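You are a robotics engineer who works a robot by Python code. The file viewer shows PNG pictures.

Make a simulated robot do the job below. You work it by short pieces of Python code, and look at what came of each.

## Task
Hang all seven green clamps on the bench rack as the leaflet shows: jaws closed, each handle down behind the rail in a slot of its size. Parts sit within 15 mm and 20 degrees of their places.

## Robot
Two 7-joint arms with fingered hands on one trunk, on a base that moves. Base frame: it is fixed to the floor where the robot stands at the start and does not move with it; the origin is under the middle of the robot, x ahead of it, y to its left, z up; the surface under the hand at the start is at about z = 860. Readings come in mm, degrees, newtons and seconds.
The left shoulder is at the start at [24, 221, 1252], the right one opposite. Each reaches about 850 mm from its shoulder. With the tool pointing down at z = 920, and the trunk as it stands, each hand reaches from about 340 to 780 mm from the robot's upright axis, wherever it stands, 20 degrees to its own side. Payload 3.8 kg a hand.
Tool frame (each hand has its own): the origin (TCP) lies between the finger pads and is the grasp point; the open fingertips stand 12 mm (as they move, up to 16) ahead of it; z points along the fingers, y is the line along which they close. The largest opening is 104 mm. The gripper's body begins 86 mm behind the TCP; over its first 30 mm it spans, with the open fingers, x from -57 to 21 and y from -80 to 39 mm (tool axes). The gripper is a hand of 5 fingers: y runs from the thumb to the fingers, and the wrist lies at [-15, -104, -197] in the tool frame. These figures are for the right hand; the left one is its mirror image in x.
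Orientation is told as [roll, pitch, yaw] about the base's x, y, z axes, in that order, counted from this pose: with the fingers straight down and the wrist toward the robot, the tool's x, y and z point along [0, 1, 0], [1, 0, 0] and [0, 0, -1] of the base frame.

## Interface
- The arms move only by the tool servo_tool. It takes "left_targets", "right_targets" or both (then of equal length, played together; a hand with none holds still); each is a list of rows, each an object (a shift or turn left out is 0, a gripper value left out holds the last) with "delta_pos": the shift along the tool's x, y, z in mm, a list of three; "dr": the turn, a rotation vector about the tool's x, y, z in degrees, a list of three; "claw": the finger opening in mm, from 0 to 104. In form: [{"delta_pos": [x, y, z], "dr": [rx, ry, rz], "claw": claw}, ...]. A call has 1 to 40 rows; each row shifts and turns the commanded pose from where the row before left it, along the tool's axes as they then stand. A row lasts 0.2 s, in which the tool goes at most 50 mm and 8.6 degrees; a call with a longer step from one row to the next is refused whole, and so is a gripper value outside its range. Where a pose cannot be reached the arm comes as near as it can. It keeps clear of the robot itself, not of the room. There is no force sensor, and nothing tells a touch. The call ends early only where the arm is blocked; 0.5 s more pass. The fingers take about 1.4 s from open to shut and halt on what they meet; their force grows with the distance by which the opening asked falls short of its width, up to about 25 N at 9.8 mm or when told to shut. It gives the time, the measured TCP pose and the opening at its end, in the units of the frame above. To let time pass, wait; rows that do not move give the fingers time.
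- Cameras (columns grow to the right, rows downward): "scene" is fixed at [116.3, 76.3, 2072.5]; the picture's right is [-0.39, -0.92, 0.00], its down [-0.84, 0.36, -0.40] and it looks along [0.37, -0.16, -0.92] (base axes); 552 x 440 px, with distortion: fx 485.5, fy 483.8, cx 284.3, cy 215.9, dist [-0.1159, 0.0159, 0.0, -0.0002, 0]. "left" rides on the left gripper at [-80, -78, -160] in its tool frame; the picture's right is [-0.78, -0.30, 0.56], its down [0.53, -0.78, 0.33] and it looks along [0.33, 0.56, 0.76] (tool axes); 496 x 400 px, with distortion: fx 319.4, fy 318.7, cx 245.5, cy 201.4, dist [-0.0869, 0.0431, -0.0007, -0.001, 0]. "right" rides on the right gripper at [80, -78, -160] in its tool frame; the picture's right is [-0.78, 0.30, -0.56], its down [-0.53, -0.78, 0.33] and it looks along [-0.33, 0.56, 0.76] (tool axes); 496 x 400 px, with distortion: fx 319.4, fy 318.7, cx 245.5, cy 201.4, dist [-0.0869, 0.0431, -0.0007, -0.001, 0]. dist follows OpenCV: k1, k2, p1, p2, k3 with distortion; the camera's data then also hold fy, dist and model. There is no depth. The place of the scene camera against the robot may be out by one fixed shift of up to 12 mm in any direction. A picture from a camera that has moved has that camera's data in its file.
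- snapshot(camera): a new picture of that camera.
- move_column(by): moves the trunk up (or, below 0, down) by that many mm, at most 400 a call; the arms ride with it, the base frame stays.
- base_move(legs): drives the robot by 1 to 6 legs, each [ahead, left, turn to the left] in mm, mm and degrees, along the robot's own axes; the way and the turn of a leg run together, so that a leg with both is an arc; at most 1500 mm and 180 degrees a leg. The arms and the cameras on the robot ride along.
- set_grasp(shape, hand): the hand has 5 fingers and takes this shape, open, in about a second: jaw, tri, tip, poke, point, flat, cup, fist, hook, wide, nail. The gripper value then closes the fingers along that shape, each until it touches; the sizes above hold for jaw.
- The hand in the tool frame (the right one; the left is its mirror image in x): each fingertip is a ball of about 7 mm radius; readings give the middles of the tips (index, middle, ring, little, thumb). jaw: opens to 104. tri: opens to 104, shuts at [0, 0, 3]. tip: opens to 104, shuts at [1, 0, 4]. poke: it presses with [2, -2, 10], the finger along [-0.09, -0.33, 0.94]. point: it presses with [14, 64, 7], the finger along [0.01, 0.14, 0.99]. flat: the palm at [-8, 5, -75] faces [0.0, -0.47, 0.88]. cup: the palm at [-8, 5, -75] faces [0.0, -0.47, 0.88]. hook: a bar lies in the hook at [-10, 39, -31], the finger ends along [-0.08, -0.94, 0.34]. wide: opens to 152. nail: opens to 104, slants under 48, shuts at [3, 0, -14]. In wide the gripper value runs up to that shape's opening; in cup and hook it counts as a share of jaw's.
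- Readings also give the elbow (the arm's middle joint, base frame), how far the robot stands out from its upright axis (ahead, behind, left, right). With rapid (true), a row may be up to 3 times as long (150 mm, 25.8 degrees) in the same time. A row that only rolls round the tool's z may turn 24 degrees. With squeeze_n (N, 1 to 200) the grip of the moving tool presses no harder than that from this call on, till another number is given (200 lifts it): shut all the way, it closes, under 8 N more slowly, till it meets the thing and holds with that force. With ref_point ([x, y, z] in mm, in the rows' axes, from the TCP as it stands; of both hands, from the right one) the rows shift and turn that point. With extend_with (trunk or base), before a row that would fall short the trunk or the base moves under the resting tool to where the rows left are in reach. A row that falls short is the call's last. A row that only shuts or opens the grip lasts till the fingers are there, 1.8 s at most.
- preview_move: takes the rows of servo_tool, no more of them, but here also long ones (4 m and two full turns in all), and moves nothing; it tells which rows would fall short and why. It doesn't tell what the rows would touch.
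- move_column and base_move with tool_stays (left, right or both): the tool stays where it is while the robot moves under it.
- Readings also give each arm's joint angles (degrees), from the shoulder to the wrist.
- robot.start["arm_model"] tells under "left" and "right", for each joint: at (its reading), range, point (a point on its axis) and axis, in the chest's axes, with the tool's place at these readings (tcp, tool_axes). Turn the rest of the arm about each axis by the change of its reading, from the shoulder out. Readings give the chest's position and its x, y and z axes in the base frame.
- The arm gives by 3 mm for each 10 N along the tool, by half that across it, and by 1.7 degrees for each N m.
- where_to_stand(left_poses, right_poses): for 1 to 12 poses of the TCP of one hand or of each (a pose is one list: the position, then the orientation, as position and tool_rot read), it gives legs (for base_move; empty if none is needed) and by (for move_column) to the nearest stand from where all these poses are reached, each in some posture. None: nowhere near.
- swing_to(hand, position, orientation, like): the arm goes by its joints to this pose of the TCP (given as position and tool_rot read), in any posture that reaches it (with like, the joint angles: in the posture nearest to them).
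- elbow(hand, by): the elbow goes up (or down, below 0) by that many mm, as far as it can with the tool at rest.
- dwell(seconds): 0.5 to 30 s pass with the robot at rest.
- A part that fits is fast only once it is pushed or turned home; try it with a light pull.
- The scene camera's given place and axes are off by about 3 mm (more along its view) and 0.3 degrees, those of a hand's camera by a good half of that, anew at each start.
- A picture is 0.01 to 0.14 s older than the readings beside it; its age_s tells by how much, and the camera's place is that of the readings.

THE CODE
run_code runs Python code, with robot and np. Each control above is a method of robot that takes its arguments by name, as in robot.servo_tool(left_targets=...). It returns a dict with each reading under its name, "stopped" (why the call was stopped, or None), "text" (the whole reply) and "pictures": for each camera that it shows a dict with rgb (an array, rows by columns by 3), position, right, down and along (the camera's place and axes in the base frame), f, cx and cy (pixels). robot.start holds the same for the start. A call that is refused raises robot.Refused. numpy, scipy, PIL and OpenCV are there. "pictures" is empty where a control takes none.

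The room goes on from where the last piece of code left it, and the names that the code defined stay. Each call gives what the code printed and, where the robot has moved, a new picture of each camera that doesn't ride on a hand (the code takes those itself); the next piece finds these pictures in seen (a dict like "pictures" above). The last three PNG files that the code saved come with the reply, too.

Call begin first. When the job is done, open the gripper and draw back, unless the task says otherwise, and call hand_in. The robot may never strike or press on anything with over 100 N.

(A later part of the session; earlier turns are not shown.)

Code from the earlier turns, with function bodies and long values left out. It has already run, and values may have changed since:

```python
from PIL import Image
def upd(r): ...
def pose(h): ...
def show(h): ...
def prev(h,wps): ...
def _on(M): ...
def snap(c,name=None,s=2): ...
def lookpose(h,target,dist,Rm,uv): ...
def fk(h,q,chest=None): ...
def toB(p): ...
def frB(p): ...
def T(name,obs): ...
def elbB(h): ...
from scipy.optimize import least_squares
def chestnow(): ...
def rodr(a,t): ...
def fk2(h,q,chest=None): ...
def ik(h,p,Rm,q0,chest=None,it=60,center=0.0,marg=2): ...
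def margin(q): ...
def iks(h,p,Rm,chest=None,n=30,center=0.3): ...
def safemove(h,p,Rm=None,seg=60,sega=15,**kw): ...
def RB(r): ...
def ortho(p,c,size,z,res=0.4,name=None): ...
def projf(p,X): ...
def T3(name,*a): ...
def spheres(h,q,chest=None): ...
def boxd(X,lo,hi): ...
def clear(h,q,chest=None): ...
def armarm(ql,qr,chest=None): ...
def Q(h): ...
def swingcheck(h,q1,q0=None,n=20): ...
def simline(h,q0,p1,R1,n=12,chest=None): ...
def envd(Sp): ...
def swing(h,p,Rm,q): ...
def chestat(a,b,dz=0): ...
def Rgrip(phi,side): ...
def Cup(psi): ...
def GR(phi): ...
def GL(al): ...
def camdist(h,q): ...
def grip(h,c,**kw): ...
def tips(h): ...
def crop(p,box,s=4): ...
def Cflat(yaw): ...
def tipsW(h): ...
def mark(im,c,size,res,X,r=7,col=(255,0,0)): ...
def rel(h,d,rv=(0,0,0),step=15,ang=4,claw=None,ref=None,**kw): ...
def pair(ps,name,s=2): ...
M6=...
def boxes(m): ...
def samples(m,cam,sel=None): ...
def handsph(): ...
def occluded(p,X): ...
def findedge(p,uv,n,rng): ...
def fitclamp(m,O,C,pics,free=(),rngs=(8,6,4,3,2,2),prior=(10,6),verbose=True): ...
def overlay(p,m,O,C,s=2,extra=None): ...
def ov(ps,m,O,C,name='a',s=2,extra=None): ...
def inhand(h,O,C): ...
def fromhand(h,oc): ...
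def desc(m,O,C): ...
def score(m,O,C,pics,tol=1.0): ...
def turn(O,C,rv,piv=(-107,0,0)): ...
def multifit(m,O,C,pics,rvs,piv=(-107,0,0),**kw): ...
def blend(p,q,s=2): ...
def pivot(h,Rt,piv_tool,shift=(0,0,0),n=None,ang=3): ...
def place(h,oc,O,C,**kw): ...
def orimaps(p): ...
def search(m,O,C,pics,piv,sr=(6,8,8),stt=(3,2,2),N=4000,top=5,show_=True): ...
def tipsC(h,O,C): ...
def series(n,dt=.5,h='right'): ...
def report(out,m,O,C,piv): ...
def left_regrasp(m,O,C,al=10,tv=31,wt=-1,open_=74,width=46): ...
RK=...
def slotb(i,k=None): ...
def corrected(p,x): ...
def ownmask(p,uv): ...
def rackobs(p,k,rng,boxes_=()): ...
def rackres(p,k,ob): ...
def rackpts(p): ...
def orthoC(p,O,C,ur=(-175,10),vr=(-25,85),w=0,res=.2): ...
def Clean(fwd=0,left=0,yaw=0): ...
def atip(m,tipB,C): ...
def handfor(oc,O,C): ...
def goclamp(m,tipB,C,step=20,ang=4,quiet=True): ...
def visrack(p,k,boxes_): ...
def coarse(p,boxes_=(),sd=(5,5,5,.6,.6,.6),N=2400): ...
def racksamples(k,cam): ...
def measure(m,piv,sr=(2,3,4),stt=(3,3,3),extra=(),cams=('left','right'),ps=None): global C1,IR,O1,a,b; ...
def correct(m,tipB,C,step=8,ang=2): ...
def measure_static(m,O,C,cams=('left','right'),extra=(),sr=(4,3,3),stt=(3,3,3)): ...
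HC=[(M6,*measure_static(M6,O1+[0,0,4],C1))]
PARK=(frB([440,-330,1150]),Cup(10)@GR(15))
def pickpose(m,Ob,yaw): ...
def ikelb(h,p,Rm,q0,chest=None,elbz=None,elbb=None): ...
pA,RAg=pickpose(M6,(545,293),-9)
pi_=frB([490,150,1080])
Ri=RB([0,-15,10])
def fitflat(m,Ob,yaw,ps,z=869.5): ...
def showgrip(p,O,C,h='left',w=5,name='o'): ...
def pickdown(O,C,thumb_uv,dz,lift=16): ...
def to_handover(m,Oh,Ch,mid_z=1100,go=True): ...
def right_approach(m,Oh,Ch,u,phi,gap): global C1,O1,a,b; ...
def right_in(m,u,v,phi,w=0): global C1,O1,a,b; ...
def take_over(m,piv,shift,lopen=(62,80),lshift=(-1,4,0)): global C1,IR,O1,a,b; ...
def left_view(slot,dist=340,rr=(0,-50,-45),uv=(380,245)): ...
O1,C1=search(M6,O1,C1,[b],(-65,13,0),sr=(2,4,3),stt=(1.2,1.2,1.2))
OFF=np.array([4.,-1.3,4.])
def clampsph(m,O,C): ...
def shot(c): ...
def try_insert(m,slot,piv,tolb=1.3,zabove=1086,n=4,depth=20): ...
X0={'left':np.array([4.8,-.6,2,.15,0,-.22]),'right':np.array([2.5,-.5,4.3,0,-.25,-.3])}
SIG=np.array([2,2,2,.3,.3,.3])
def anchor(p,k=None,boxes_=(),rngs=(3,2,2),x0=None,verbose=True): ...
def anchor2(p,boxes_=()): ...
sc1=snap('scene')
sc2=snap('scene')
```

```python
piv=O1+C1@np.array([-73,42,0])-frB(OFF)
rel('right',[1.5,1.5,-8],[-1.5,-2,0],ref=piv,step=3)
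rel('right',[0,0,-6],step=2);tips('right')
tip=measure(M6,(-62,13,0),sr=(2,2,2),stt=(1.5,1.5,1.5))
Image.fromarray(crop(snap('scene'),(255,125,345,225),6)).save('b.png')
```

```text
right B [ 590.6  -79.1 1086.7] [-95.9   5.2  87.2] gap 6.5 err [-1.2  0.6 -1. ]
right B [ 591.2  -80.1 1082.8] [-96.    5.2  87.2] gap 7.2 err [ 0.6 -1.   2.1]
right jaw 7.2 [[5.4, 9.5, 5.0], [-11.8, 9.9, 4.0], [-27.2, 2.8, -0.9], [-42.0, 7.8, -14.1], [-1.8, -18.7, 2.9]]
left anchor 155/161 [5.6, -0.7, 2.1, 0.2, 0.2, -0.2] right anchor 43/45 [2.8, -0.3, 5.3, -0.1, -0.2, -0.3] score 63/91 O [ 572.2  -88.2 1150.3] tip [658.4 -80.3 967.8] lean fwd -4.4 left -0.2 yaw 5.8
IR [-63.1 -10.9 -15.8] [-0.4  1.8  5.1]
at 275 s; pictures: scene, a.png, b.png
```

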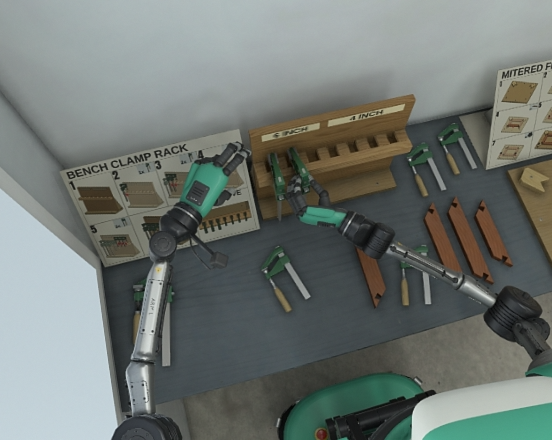

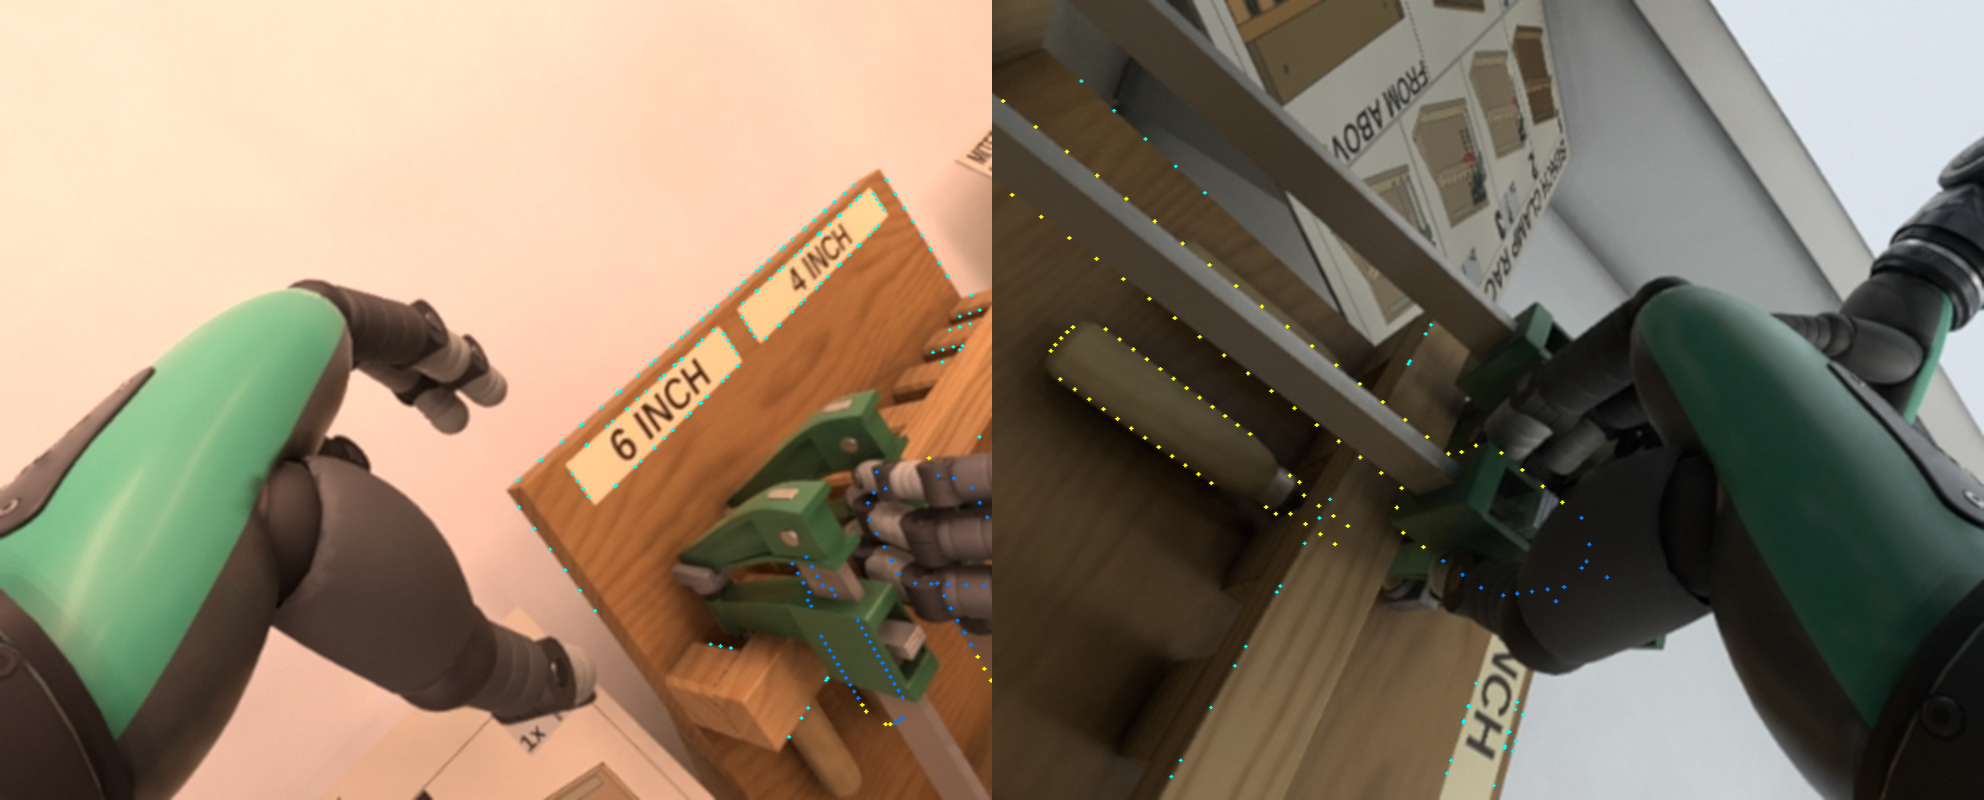

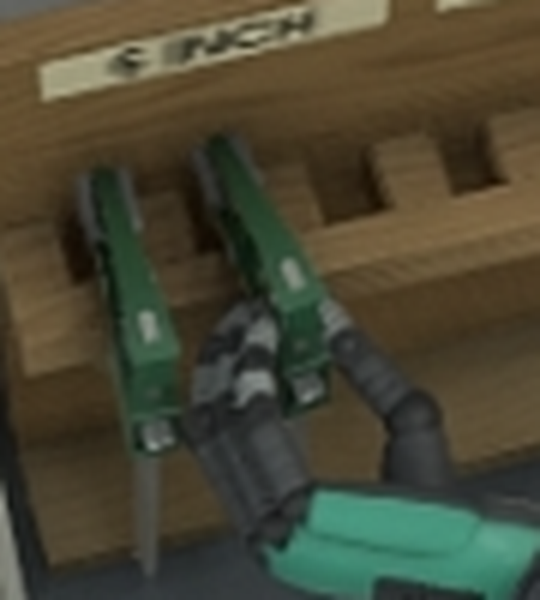

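```python
rel('right',[0,0,-1])
rows=[{'claw':10},{'claw':14,'delta_pos':[0,-1.5,0]},{'claw':18,'delta_pos':[0,-2,0]},{'claw':22,'delta_pos':[0,-1.5,0]},{'claw':26,'delta_pos':[0,-.5,0]},{'claw':26},{'claw':26}]
upd(robot.servo_tool(right_targets=rows));tips('right');sc1=snap('scene')
rel('right',[-22,-2,0],step=5);sc2=snap('scene')
O2,C2=measure_static(M6,O1,C1,sr=(3,2,2),stt=(2,2,2));print(((tipsW('right')+frB(OFF)-O2)@C2).round(1).tolist())
Image.fromarray(np.hstack([crop(s_,(255,125,345,225),7) for s_ in(sc1,sc2)])).save('b.png')
```

```text
right B [ 590.2  -78.8 1082. ] [-96.1   5.1  87.3] gap 7.2 err [-1.   1.3  0.2]
right jaw 26.3 [[6.8, 20.1, 4.4], [-11.8, 19.8, 4.5], [-25.9, 20.4, -0.2], [-41.8, 22.6, -12.6], [0.2, -21.1, 3.1]]
right B [ 568.6  -86.1 1080.5] [-96.1   5.2  87.3] gap 26.3 err [ 1.   1.3 -0.4]
left anchor 156/160 [4.0, -0.1, 2.8, 0.2, 0.2, -0.4] right anchor 45/45 [3.5, -0.2, 5.6, -0.1, -0.1, -0.3] score 77/112 O [ 577.3  -86.7 1153.3] tip [659.5 -77.7 969.1] lean fwd -3.2 left 0.1 yaw 7.5
[[-76.7, -3.2, 19.9], [-58.1, -4.0, 21.1], [-44.4, -9.4, 23.1], [-29.4, -22.4, 26.9], [-66.7, -6.1, -20.6]]
at 278 s; pictures: scene, a.png, b.png
```

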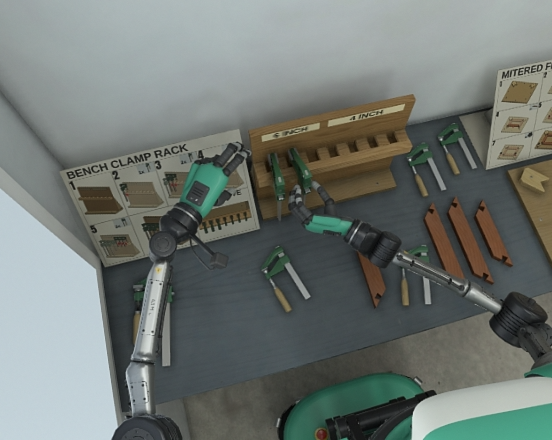

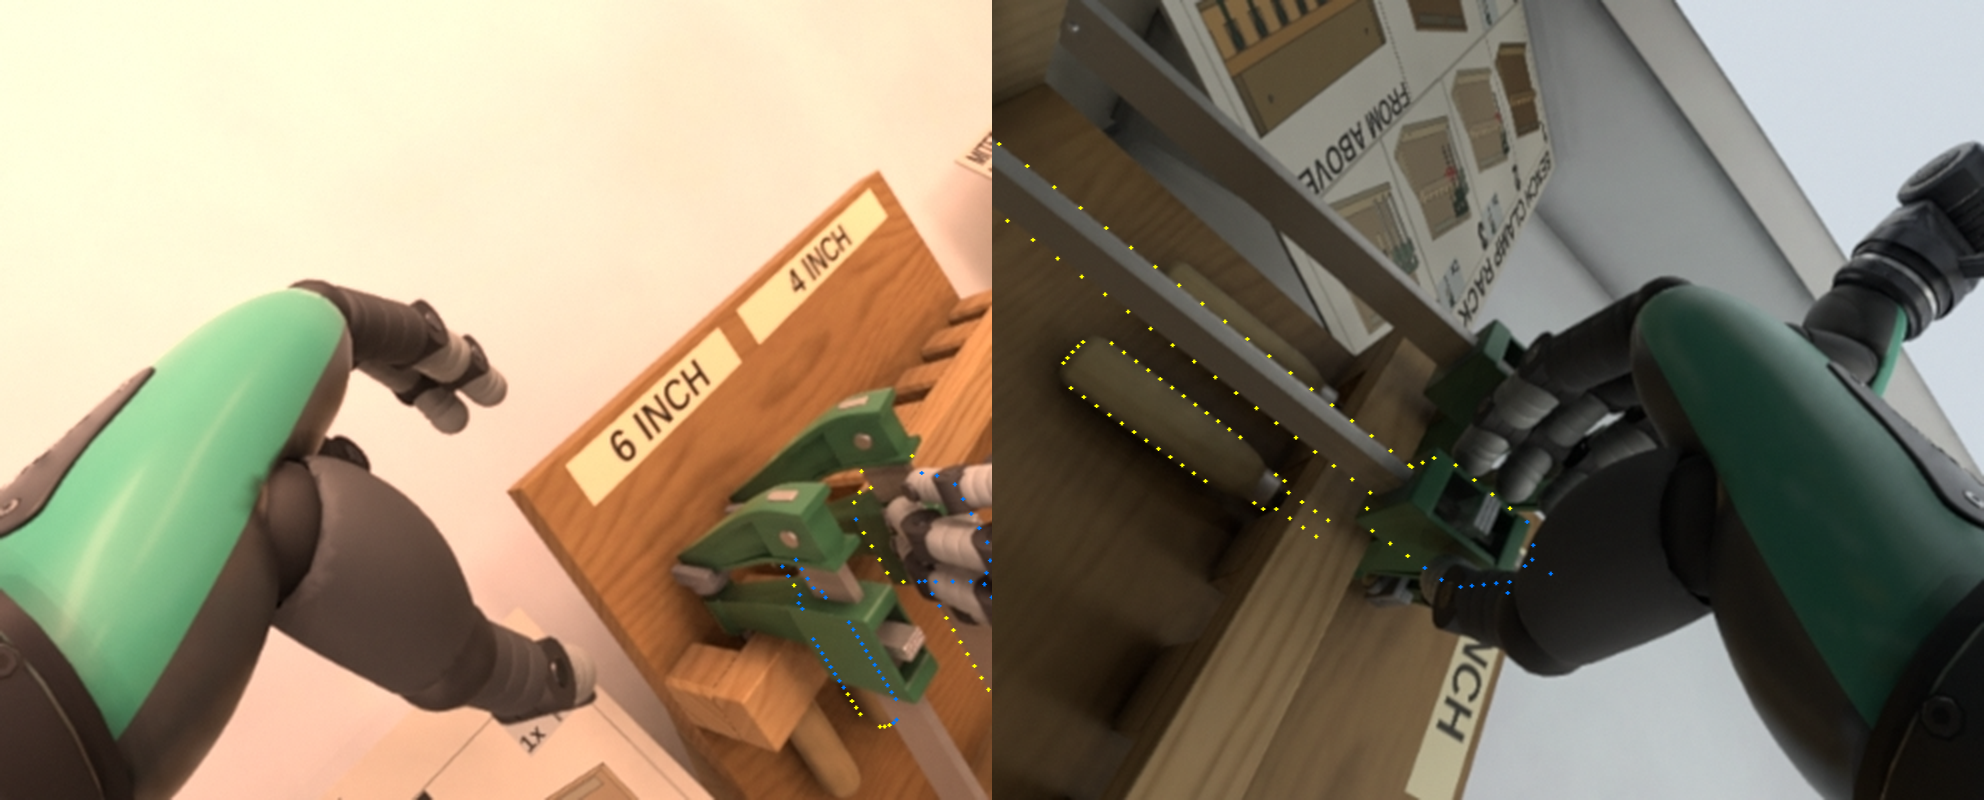

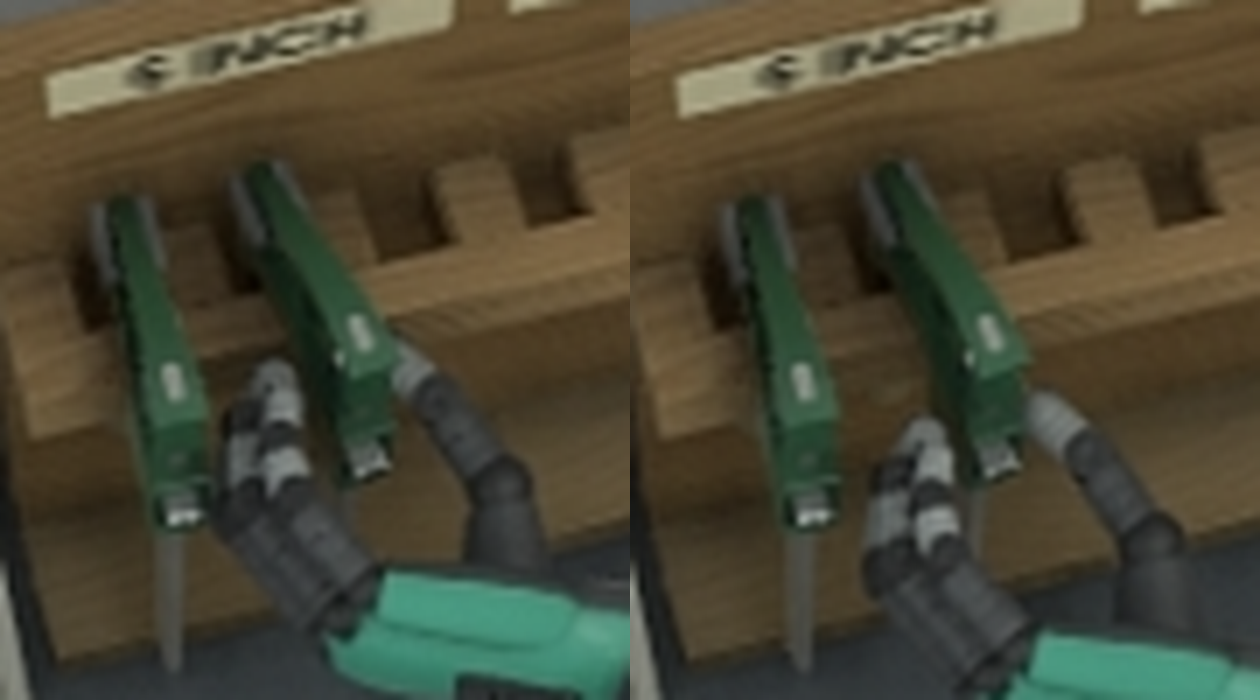

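```python
rel('right',[-2,0,0],claw=21);rel('right',[0,11,0],step=2)
sc1=snap('scene')
rel('right',[0,-2,0],claw=26);rel('right',[-30,-2,0],step=8);rel('right',[-65,-20,30],step=25)
O2,C2=measure_static(M6,O2+frB([0,7,0]),turn(O2,C2,(-6,0,0))[1],sr=(4,2,2),stt=(3,3,3))
Image.fromarray(np.hstack([crop(s_,(255,125,345,225),7) for s_ in(sc1,snap('scene'))])).save('b.png')
```

```text
right B [ 566.6  -87.2 1082.8] [-96.1   5.2  87.3] gap 24.2 err [ 0.  -1.1  2.3]
right B [ 566.6  -76.4 1080.4] [-96.1   5.2  87.3] gap 19.1 err [-0.  -0.2 -2.4]
right B [ 566.4  -76.6 1080.8] [-96.1   5.2  87.3] gap 26.3 err [-0.2  1.9  0.4]
right B [ 536.2  -80.3 1083.1] [-96.1   5.2  87.3] gap 26.4 err [-0.3 -1.7  2.3]
right B [ 472.   -99.9 1110.9] [-96.1   5.2  87.3] gap 26.4 err [ 0.8  0.4 -2.2]
left anchor 161/167 [3.9, -0.2, 2.8, 0.2, 0.1, -0.4] right anchor 61/62 [3.9, 0.4, 5.9, -0.0, -0.3, -0.2] score 87/119 O [ 579.1  -78.6 1150.9] tip [658.9 -80.5 965.4] lean fwd -2.3 left 0.2 yaw -1.0
at 284 s; pictures: scene, a.png, b.png
```

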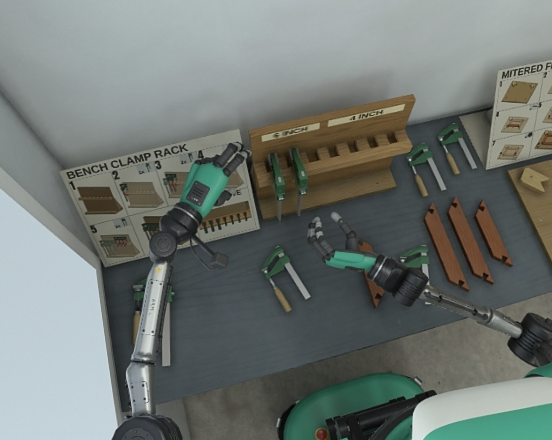

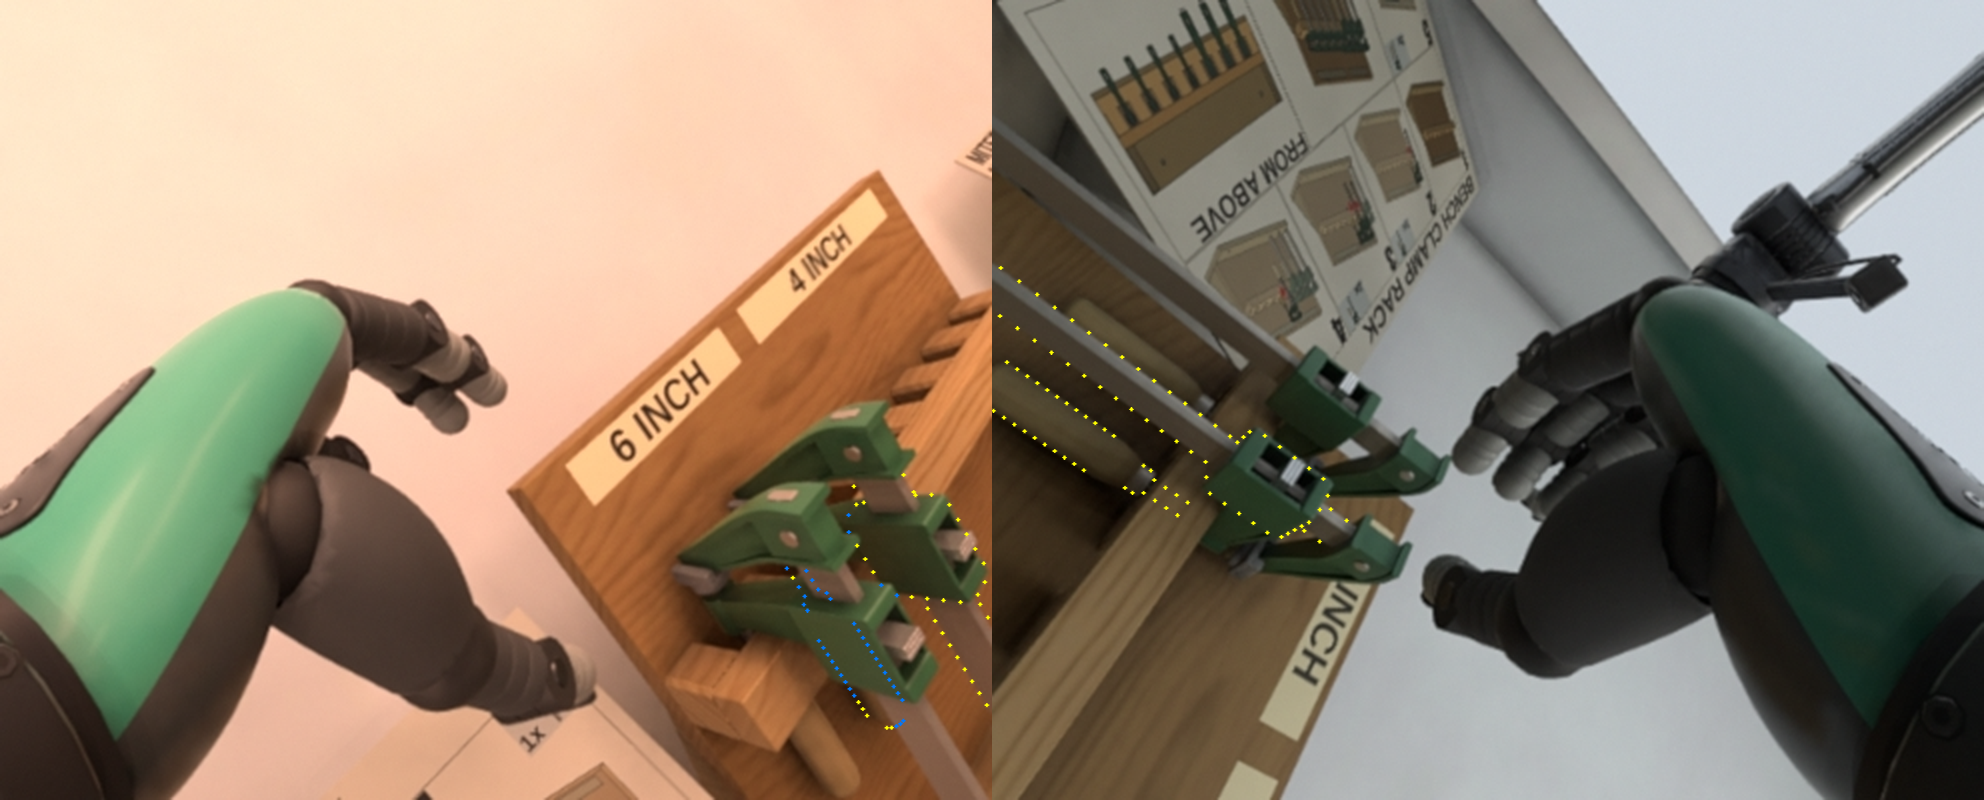

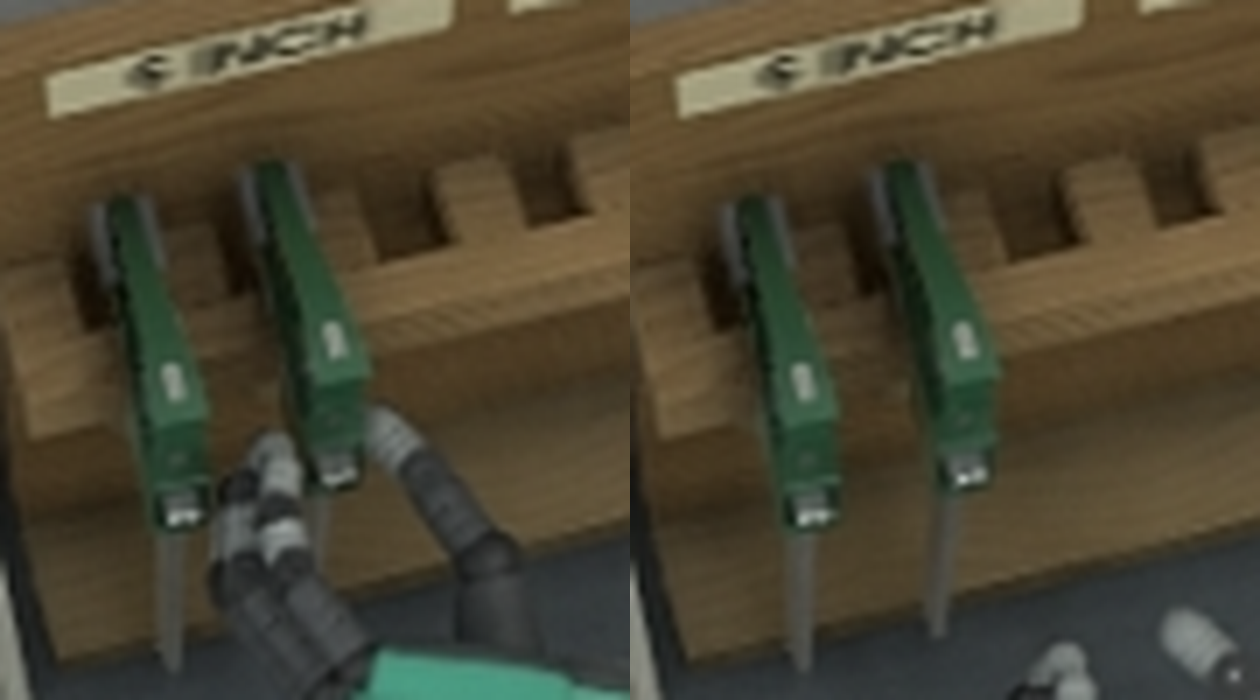

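```python
HC.append((M6,O2,C2));HUNG=[([548,-90,905],[668,-16,1157])]
safemove('right',*PARK,seg=110,sega=20)
r=upd(robot.elbow(hand='left',by=-90));show('left');print(elbB('left'))
q,e,pts=ikelb('left',pi_,Ri,[30,40,-20,110,15,-70,30],elbb=280)
if swingcheck('left',q)>40:
    grip('left',72);swing('left',pi_,Ri,q);print(elbB('left'))
    r=upd(robot.elbow(hand='left',by=-45));print(elbB('left'))
    qa=simline('left',Q('left'),pA+[0,0,50],RAg);qa=simline('left',qa,pA,RAg)
    r=prev('left',[(pA+[0,0,50],RAg),(pA,RAg)])
l_hi=shot('left');pair([l_hi],'a')
```

```text
right [ 389.5 -389.5 1147.8] [-75.1   0.2  91.7] gap 26.4 q [  58.5   85.8  -62.4  130.3  105.8   -9.3 -103.2] elb [ -78.7 -667.  1236.6] t 287.2
   err [ 0.4 -0.8 -2.2] 0.3
left [ 584.4  -23.  1204.5] [ -0.3 -49.7 -52.8] gap 81.1 q [ 51.8  51.2 -29.6  85.  -65.   38.6 131.7] elb [ 169.7  255.8 1142. ] t 288.9
[ 132.   277.2 1142. ]
{'lwall': 100, 'rack': 69, 'hung0': 79} arm-arm 301 tcp box [ 490.    55.9 1080. ] [ 611.5  172.5 1307.2]
left [ 505.9   78.5 1079.6] [  0.1 -15.1   1.8] gap 71.8 q [ 31.3  54.7 -18.3 116.9  31.5 -76.8  41.6] elb [ 117.7  277.7 1113.2] t 293.3
[  77.4  291.5 1113.2]
[  86.1  252.3 1069.2]
left line: q [ 28.4  47.4  -5.4  72.5  49.8 -63.   -7.2] err 0.0 margin 29 clear (31, 'table') elbow [  81.7  273.  1084.9]
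left line: q [ 27.1  44.4  -6.5  67.1  49.1 -56.8 -10.3] err 0.0 margin 53 clear (-20, 'table') elbow [  82.5  262.  1072.2]
every row is in reach
left fingertips at the last pose, as now bent (base frame): [[590.0, 252.0, 869.0], [592.0, 270.0, 869.0], [544.0, 290.0, 929.0], [544.0, 301.0, 935.0], [505.0, 269.0, 870.0]]
at 294 s; pictures: scene, a.png
```

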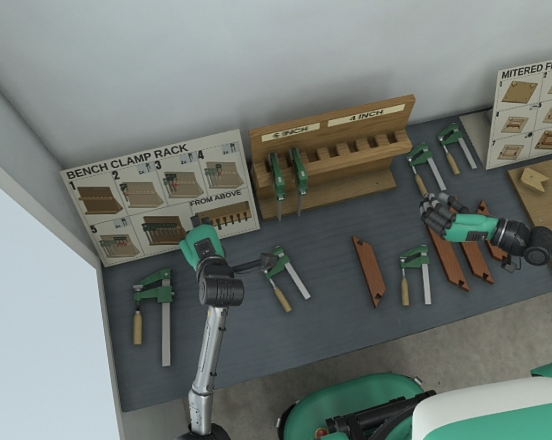

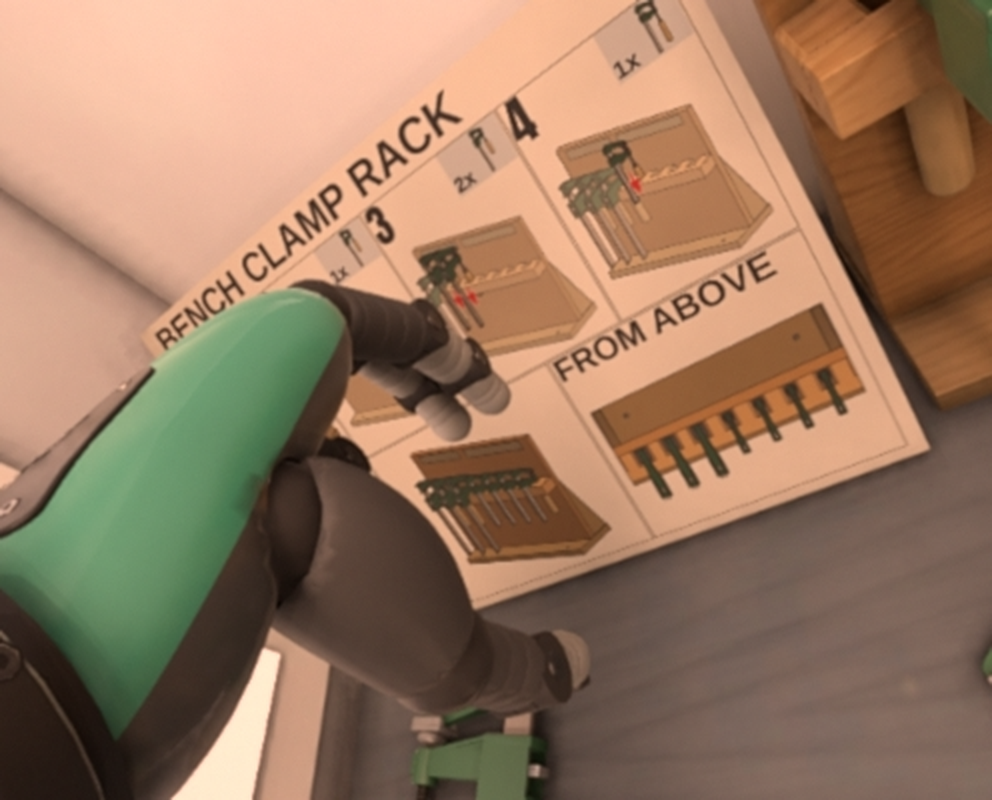

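```python
pA=pA+frB([-4.5,-1,0])
ok=safemove('left',pA+[0,0,50],RAg,seg=55);print(ok,elbB('left'),clear('left',Q('left')))
l_lo=shot('left')
Oc,Cc=fitflat(M6,(540,292),-9,[l_lo]);tipsC('left',Oc,Cc)
Image.fromarray(np.hstack([overlay(l_lo,M6,Oc,Cc)[:725],showgrip(l_lo,Oc,Cc)])).save('a.png')
```

```text
left [533.7 228.  955. ] [ 0.2 -3.4 -3.7] gap 71.8 q [ 21.3  48.7  -2.   87.2  45.9 -65.    3.4] elb [  95.9  268.5 1078.4] t 297.8
   err [-2.4  1.8  1. ] 0.4
left [545.2 263.2 920. ] [-0.2  0.3 -5.1] gap 71.8 q [ 27.4  47.5  -4.8  73.4  49.8 -63.2  -6.9] elb [ 115.7  260.8 1083.8] t 298.6
   err [ 1.6 -0.1 -2.5] 0.4
True [  77.8  274.5 1083.8] (29, 'table')
score 33/41 O [538.5 287.4 867.8] tip [364.2 389.1 871.8] lean fwd 80.7 left -9.3 yaw 80.7
flat [538.5 287.4 867.8] yaw -9.3
left tips in clamp [[-0.9, 44.0, 47.3], [-4.3, 62.3, 47.1], [-87.6, 35.0, 48.0]]
at 299 s; pictures: scene, a.png
```

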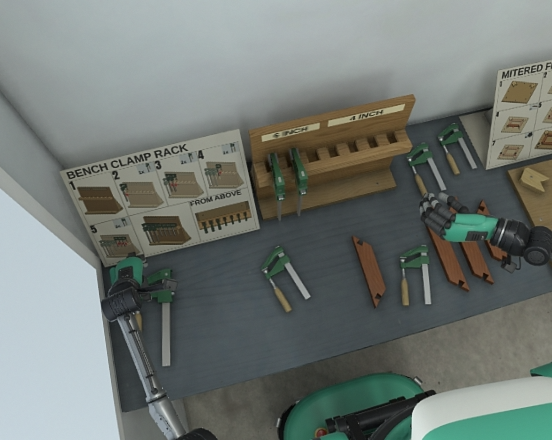

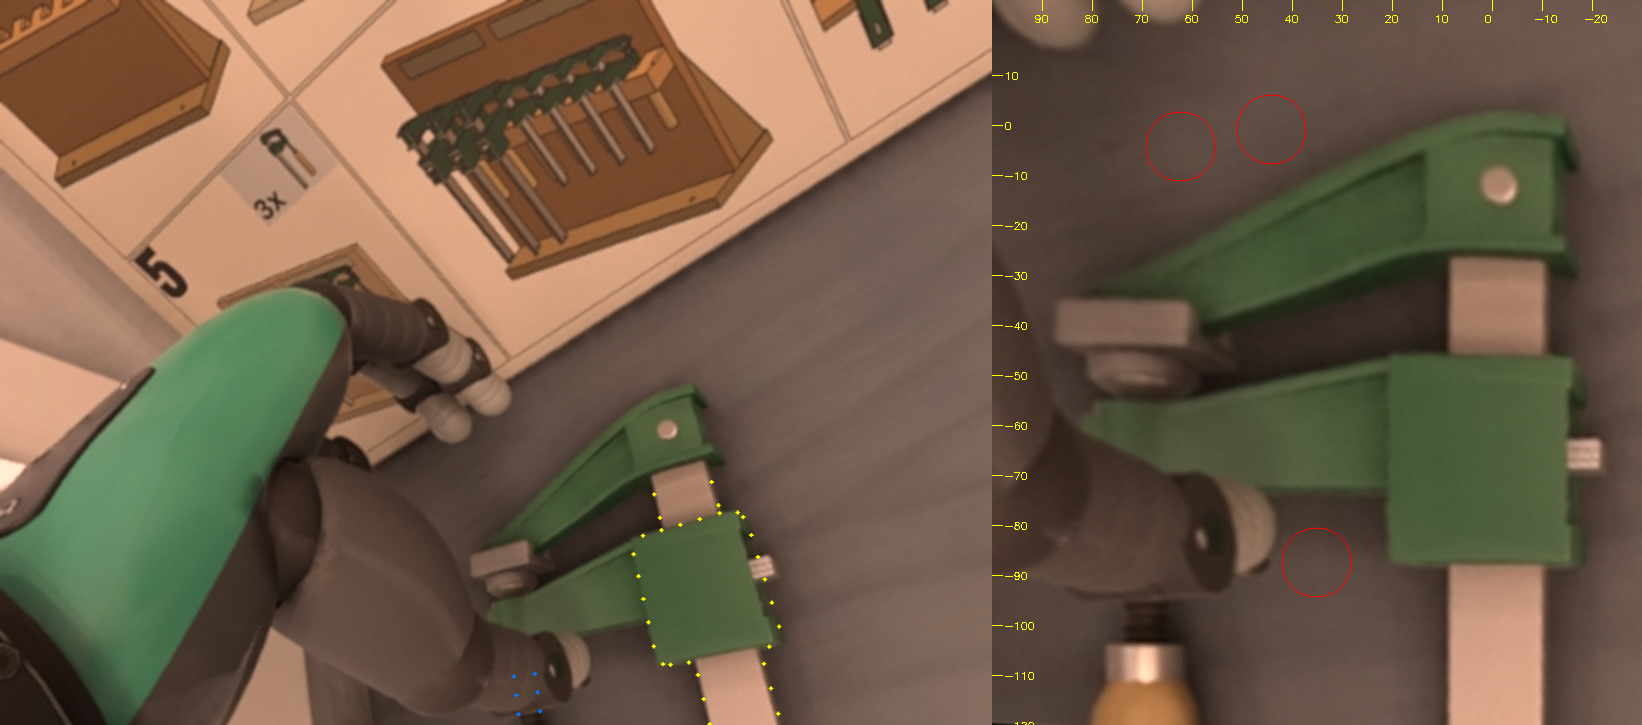

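```python
pickdown(Oc,Cc,(-87,32.5),48)
```

```text
left B [502.7 334.9 891.3] [-0.1  0.3 -5. ] gap 71.8 err [-0.1  0.   1.3]
left B [504.6 332.4 873.6] [-0.1  0.2 -5. ] gap 71.8 err [ 1.9 -2.5  0.3]
left tri 55.6 [[-9.0, 33.4, 3.8], [9.2, 27.6, 5.2], [25.2, -6.9, -56.2], [35.8, -8.0, -62.0], [-0.5, -41.2, 2.7]]
left tri 48.8 [[-9.1, 30.8, 3.8], [8.7, 27.0, 4.1], [24.8, -6.9, -60.3], [36.8, -8.4, -67.3], [-0.9, -38.1, 2.7]]
left B [503.5 333.5 890.6] [ 0.1  0.  -5. ] gap 45.2 err [ 0.7  0.1 -0.5]
left tri 45.2 [[-7.6, 30.5, 3.9], [8.7, 27.0, 4.1], [25.0, -4.0, -66.6], [37.2, -5.9, -70.9], [-0.9, -38.1, 2.7]]
at 304 s; pictures: scene, a.png
```

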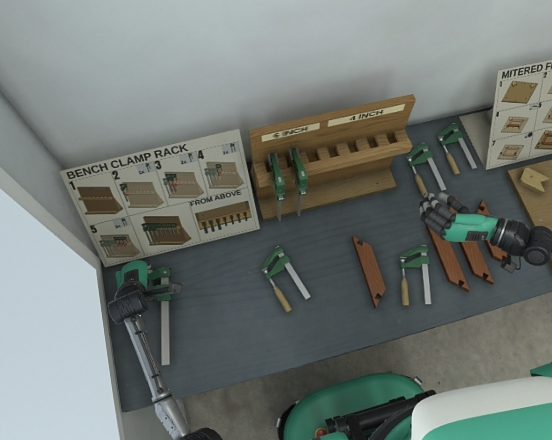

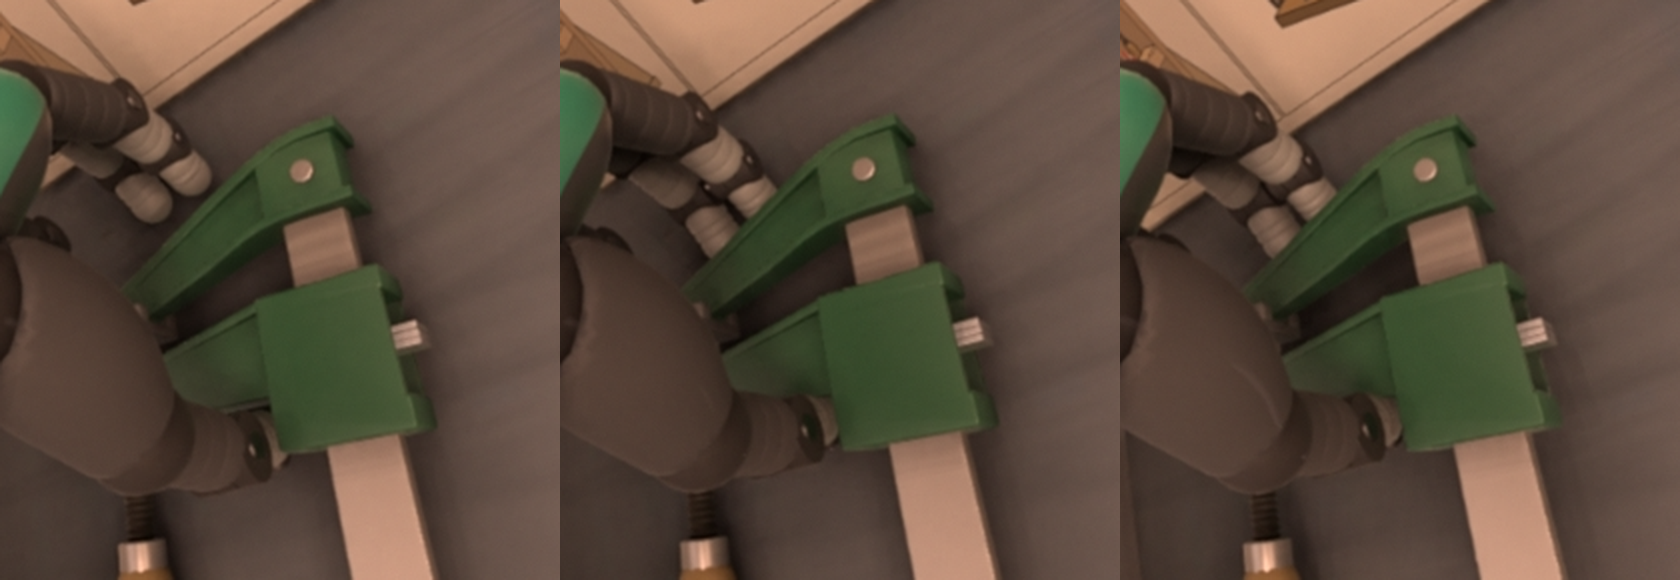

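```python
rel('left',[-8,-5,50],step=12)
ok=safemove('left',frB([465,150,945]),RB([0,0,15]),seg=70,step=22);print(ok,elbB('left'))
Ch=Cup(22);Oh=frB([433,-85,1190])
if ok:
    IL=to_handover(M6,Oh,Ch)
    if np.linalg.norm(fromhand('left',IL)[0]-Oh)<10: right_approach(M6,Oh,Ch,-67,5,36)
```

```text
left B [495.9 330.4 941.7] [ 0.1 -0.1 -5. ] gap 45.1 err [0.4 1.9 1.1]
left [517.  195.6 943.3] [ 0.1  0.1 -0.9] gap 45.2 q [ 20.2  47.3  -4.5  92.2  40.9 -69.6  12.2] elb [  94.   262.1 1069.4] t 306.0
   err [-1.8 -3.5  0.5] 0.2
left [499.7 143.9 942. ] [-0.1 -0.1  2.9] gap 45.2 q [ 18.5  44.1  -7.3 101.1  32.5 -74.2  24.2] elb [  94.1  250.1 1057.6] t 307.0
   err [-0.5  2.8 -1.9] 0.1
left [482.5  82.2 945.3] [0.  0.4 6.7] gap 44.8 q [ 20.4  39.1 -13.3 107.6  23.2 -81.9  34.8] elb [  97.5  227.1 1042.1] t 308.2
   err [ 1.  -0.8  0.3] 0.4
True [  64.5  238.6 1042.1]
left line: q [ 26.9  40.4 -11.3 111.8  27.7 -92.2  34.1] err 0.1 margin 23 clear (60, 'table') elbow [  88.2  245.1 1057.4]
left line: q [  8.6  32.5   0.7 126.1  44.7 -50.7  20.2] err 0.0 margin 18 clear (54, 'hung0') elbow [  23.6  217.5 1010.2]
left line: q [ 16.    6.3   2.5  92.5 128.6 -57.9 -78.2] err 0.1 margin 19 clear (30, 'hung0') elbow [ 65.   93.6 976.4]
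ok True armarm 203
left [ 470.6   15.2 1055.4] [-14.3 -15.9  -3.6] gap 43.8 q [ 15.2  37.2  -2.1 123.2  33.9 -73.1  30.6] elb [  81.   225.3 1029.5] t 311.4
   err [-0.3 -3.1 -1.9] 0.5
left [ 461.1  -46.5 1101.9] [-27.4 -33.3 -10.8] gap 43.8 q [  8.5  32.5   1.4 126.5  45.1 -51.5  20.1] elb [  54.6  213.3 1014.4] t 312.7
   err [-1.8  1.2  1.9] 0.2
left [ 454.2 -133.3 1144.7] [-91.8 -78.1  15.7] gap 43.4 q [ 15.8   9.    0.4  92.3 132.8 -56.3 -80.6] elb [ 80.   96.8 978.9] t 317.0
   err [0.4 1.6 0.7] 0.4
[ 65.6 107.1 978.9]
left tri 43.4 [[-9.2, 29.5, 4.3], [9.2, 25.8, 4.2], [25.0, -4.0, -66.6], [37.2, -5.9, -70.9], [-1.1, -39.0, 2.8]]
right [ 362.6 -231.2 1122. ] [-84.8   0.2 104. ] gap 35.7 q [ 37.2  61.1 -51.8 134.5  43.9 -12.  -67.2] elb [ -13.  -630.3 1129. ] t 319.8
   err [-1.  -0.8 -1. ] 0.3
right [ 356.8 -158.5 1122.3] [-85.   -0.1 104. ] gap 35.7 q [ 30.6  41.4 -49.3 133.7  30.6 -26.5 -67. ] elb [  17.5 -567.4 1056.1] t 321.1
   err [ 0.3  1.6 -0.7] 0.1
score 93/130 O [ 431.5  -88.1 1183.9] tip [499.3 -59.3 995.9] lean fwd -0.4 left -0.1 yaw 23.2
left tips in clamp [[-10.5, 38.9, -2.0], [-16.5, 54.2, -1.6], [-78.8, 33.0, -0.2]]
score 71/93 O [ 425.5  -91.8 1179.8] tip [501.4 -58.  995.8] lean fwd -2.9 left -1.7 yaw 23.2
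at 321 s; pictures: scene, a.png
```

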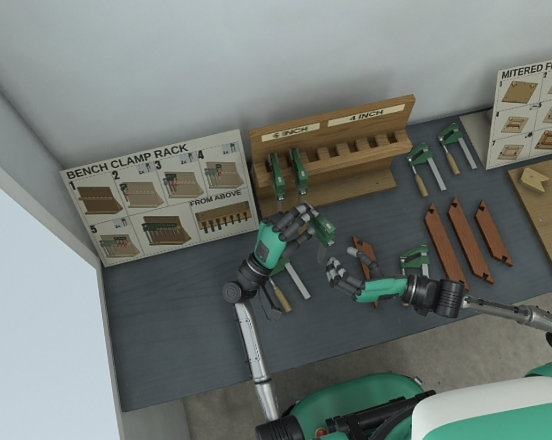

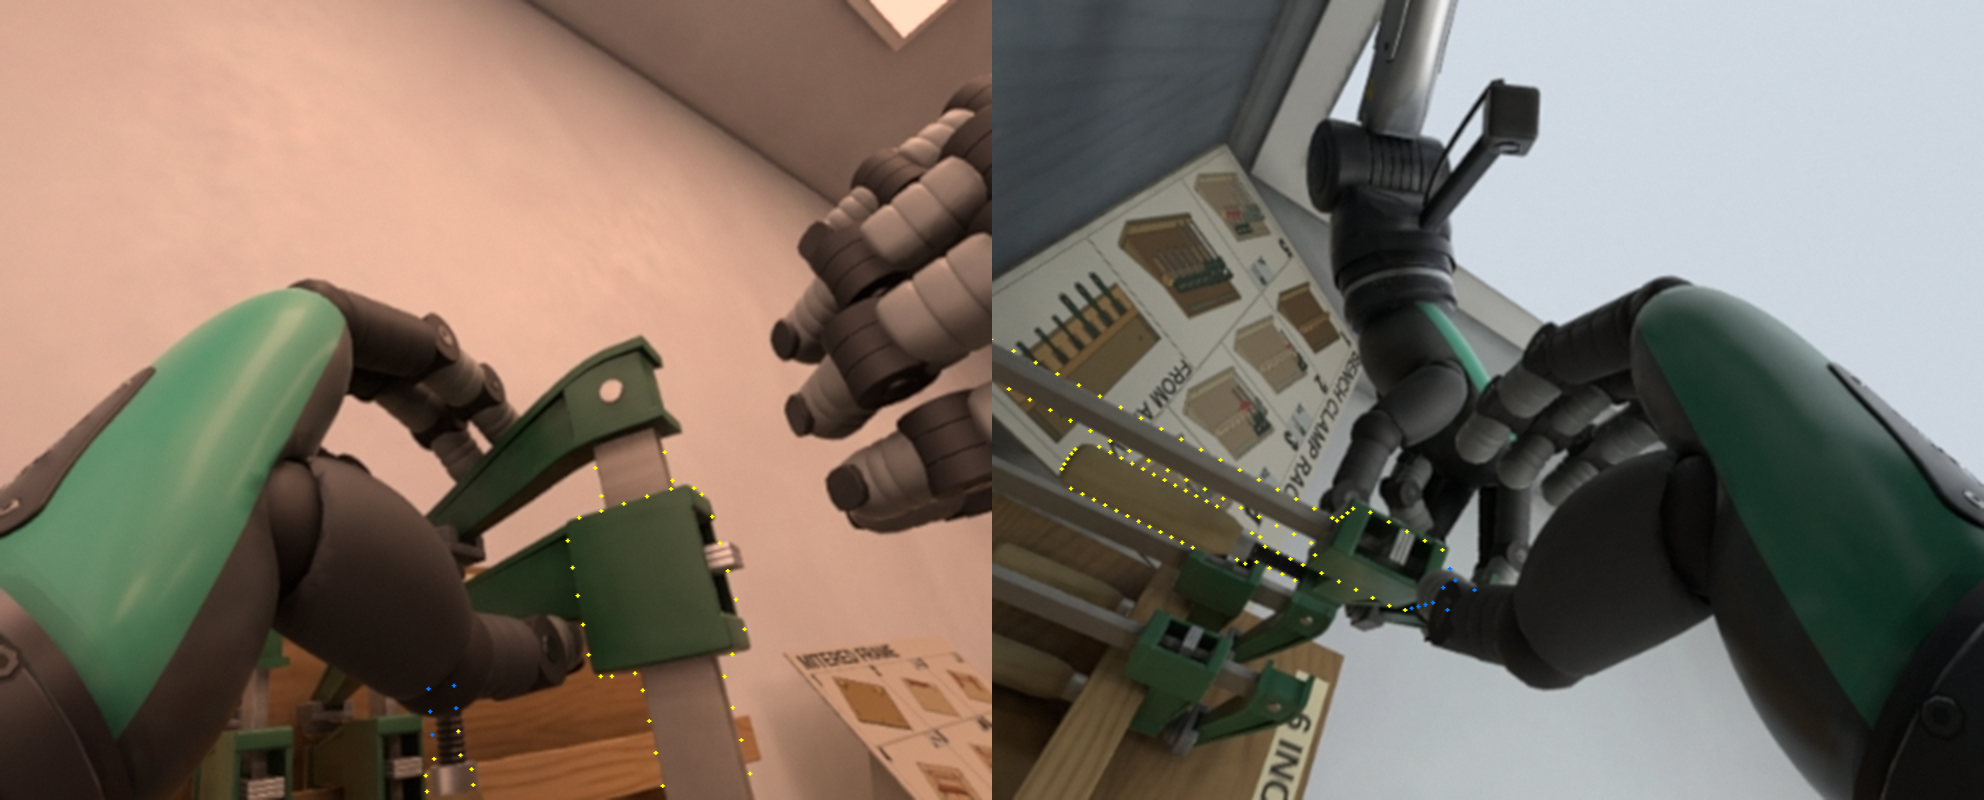

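```python
right_in(M6,-65,9.5,0,w=2)
```

```text
score 76/106 O [ 430.   -87.9 1184.3] tip [500.8 -60.1 997.2] lean fwd -1.2 left -0.1 yaw 22.4
[[-71.0, 14.2, 26.5], [-54.5, 14.3, 25.4], [-36.8, 10.9, 26.3], [-22.7, -1.5, 28.0], [-65.5, 13.8, -24.7]]
score 61/86 O [ 430.4  -88.3 1182.7] tip [503.  -58.1 996.8] lean fwd -1.8 left -0.6 yaw 22.9
right tips in clamp [[-69.8, 13.3, 26.6], [-53.2, 13.6, 25.6], [-64.0, 12.5, -24.6]]
at 323 s; pictures: scene, a.png
```

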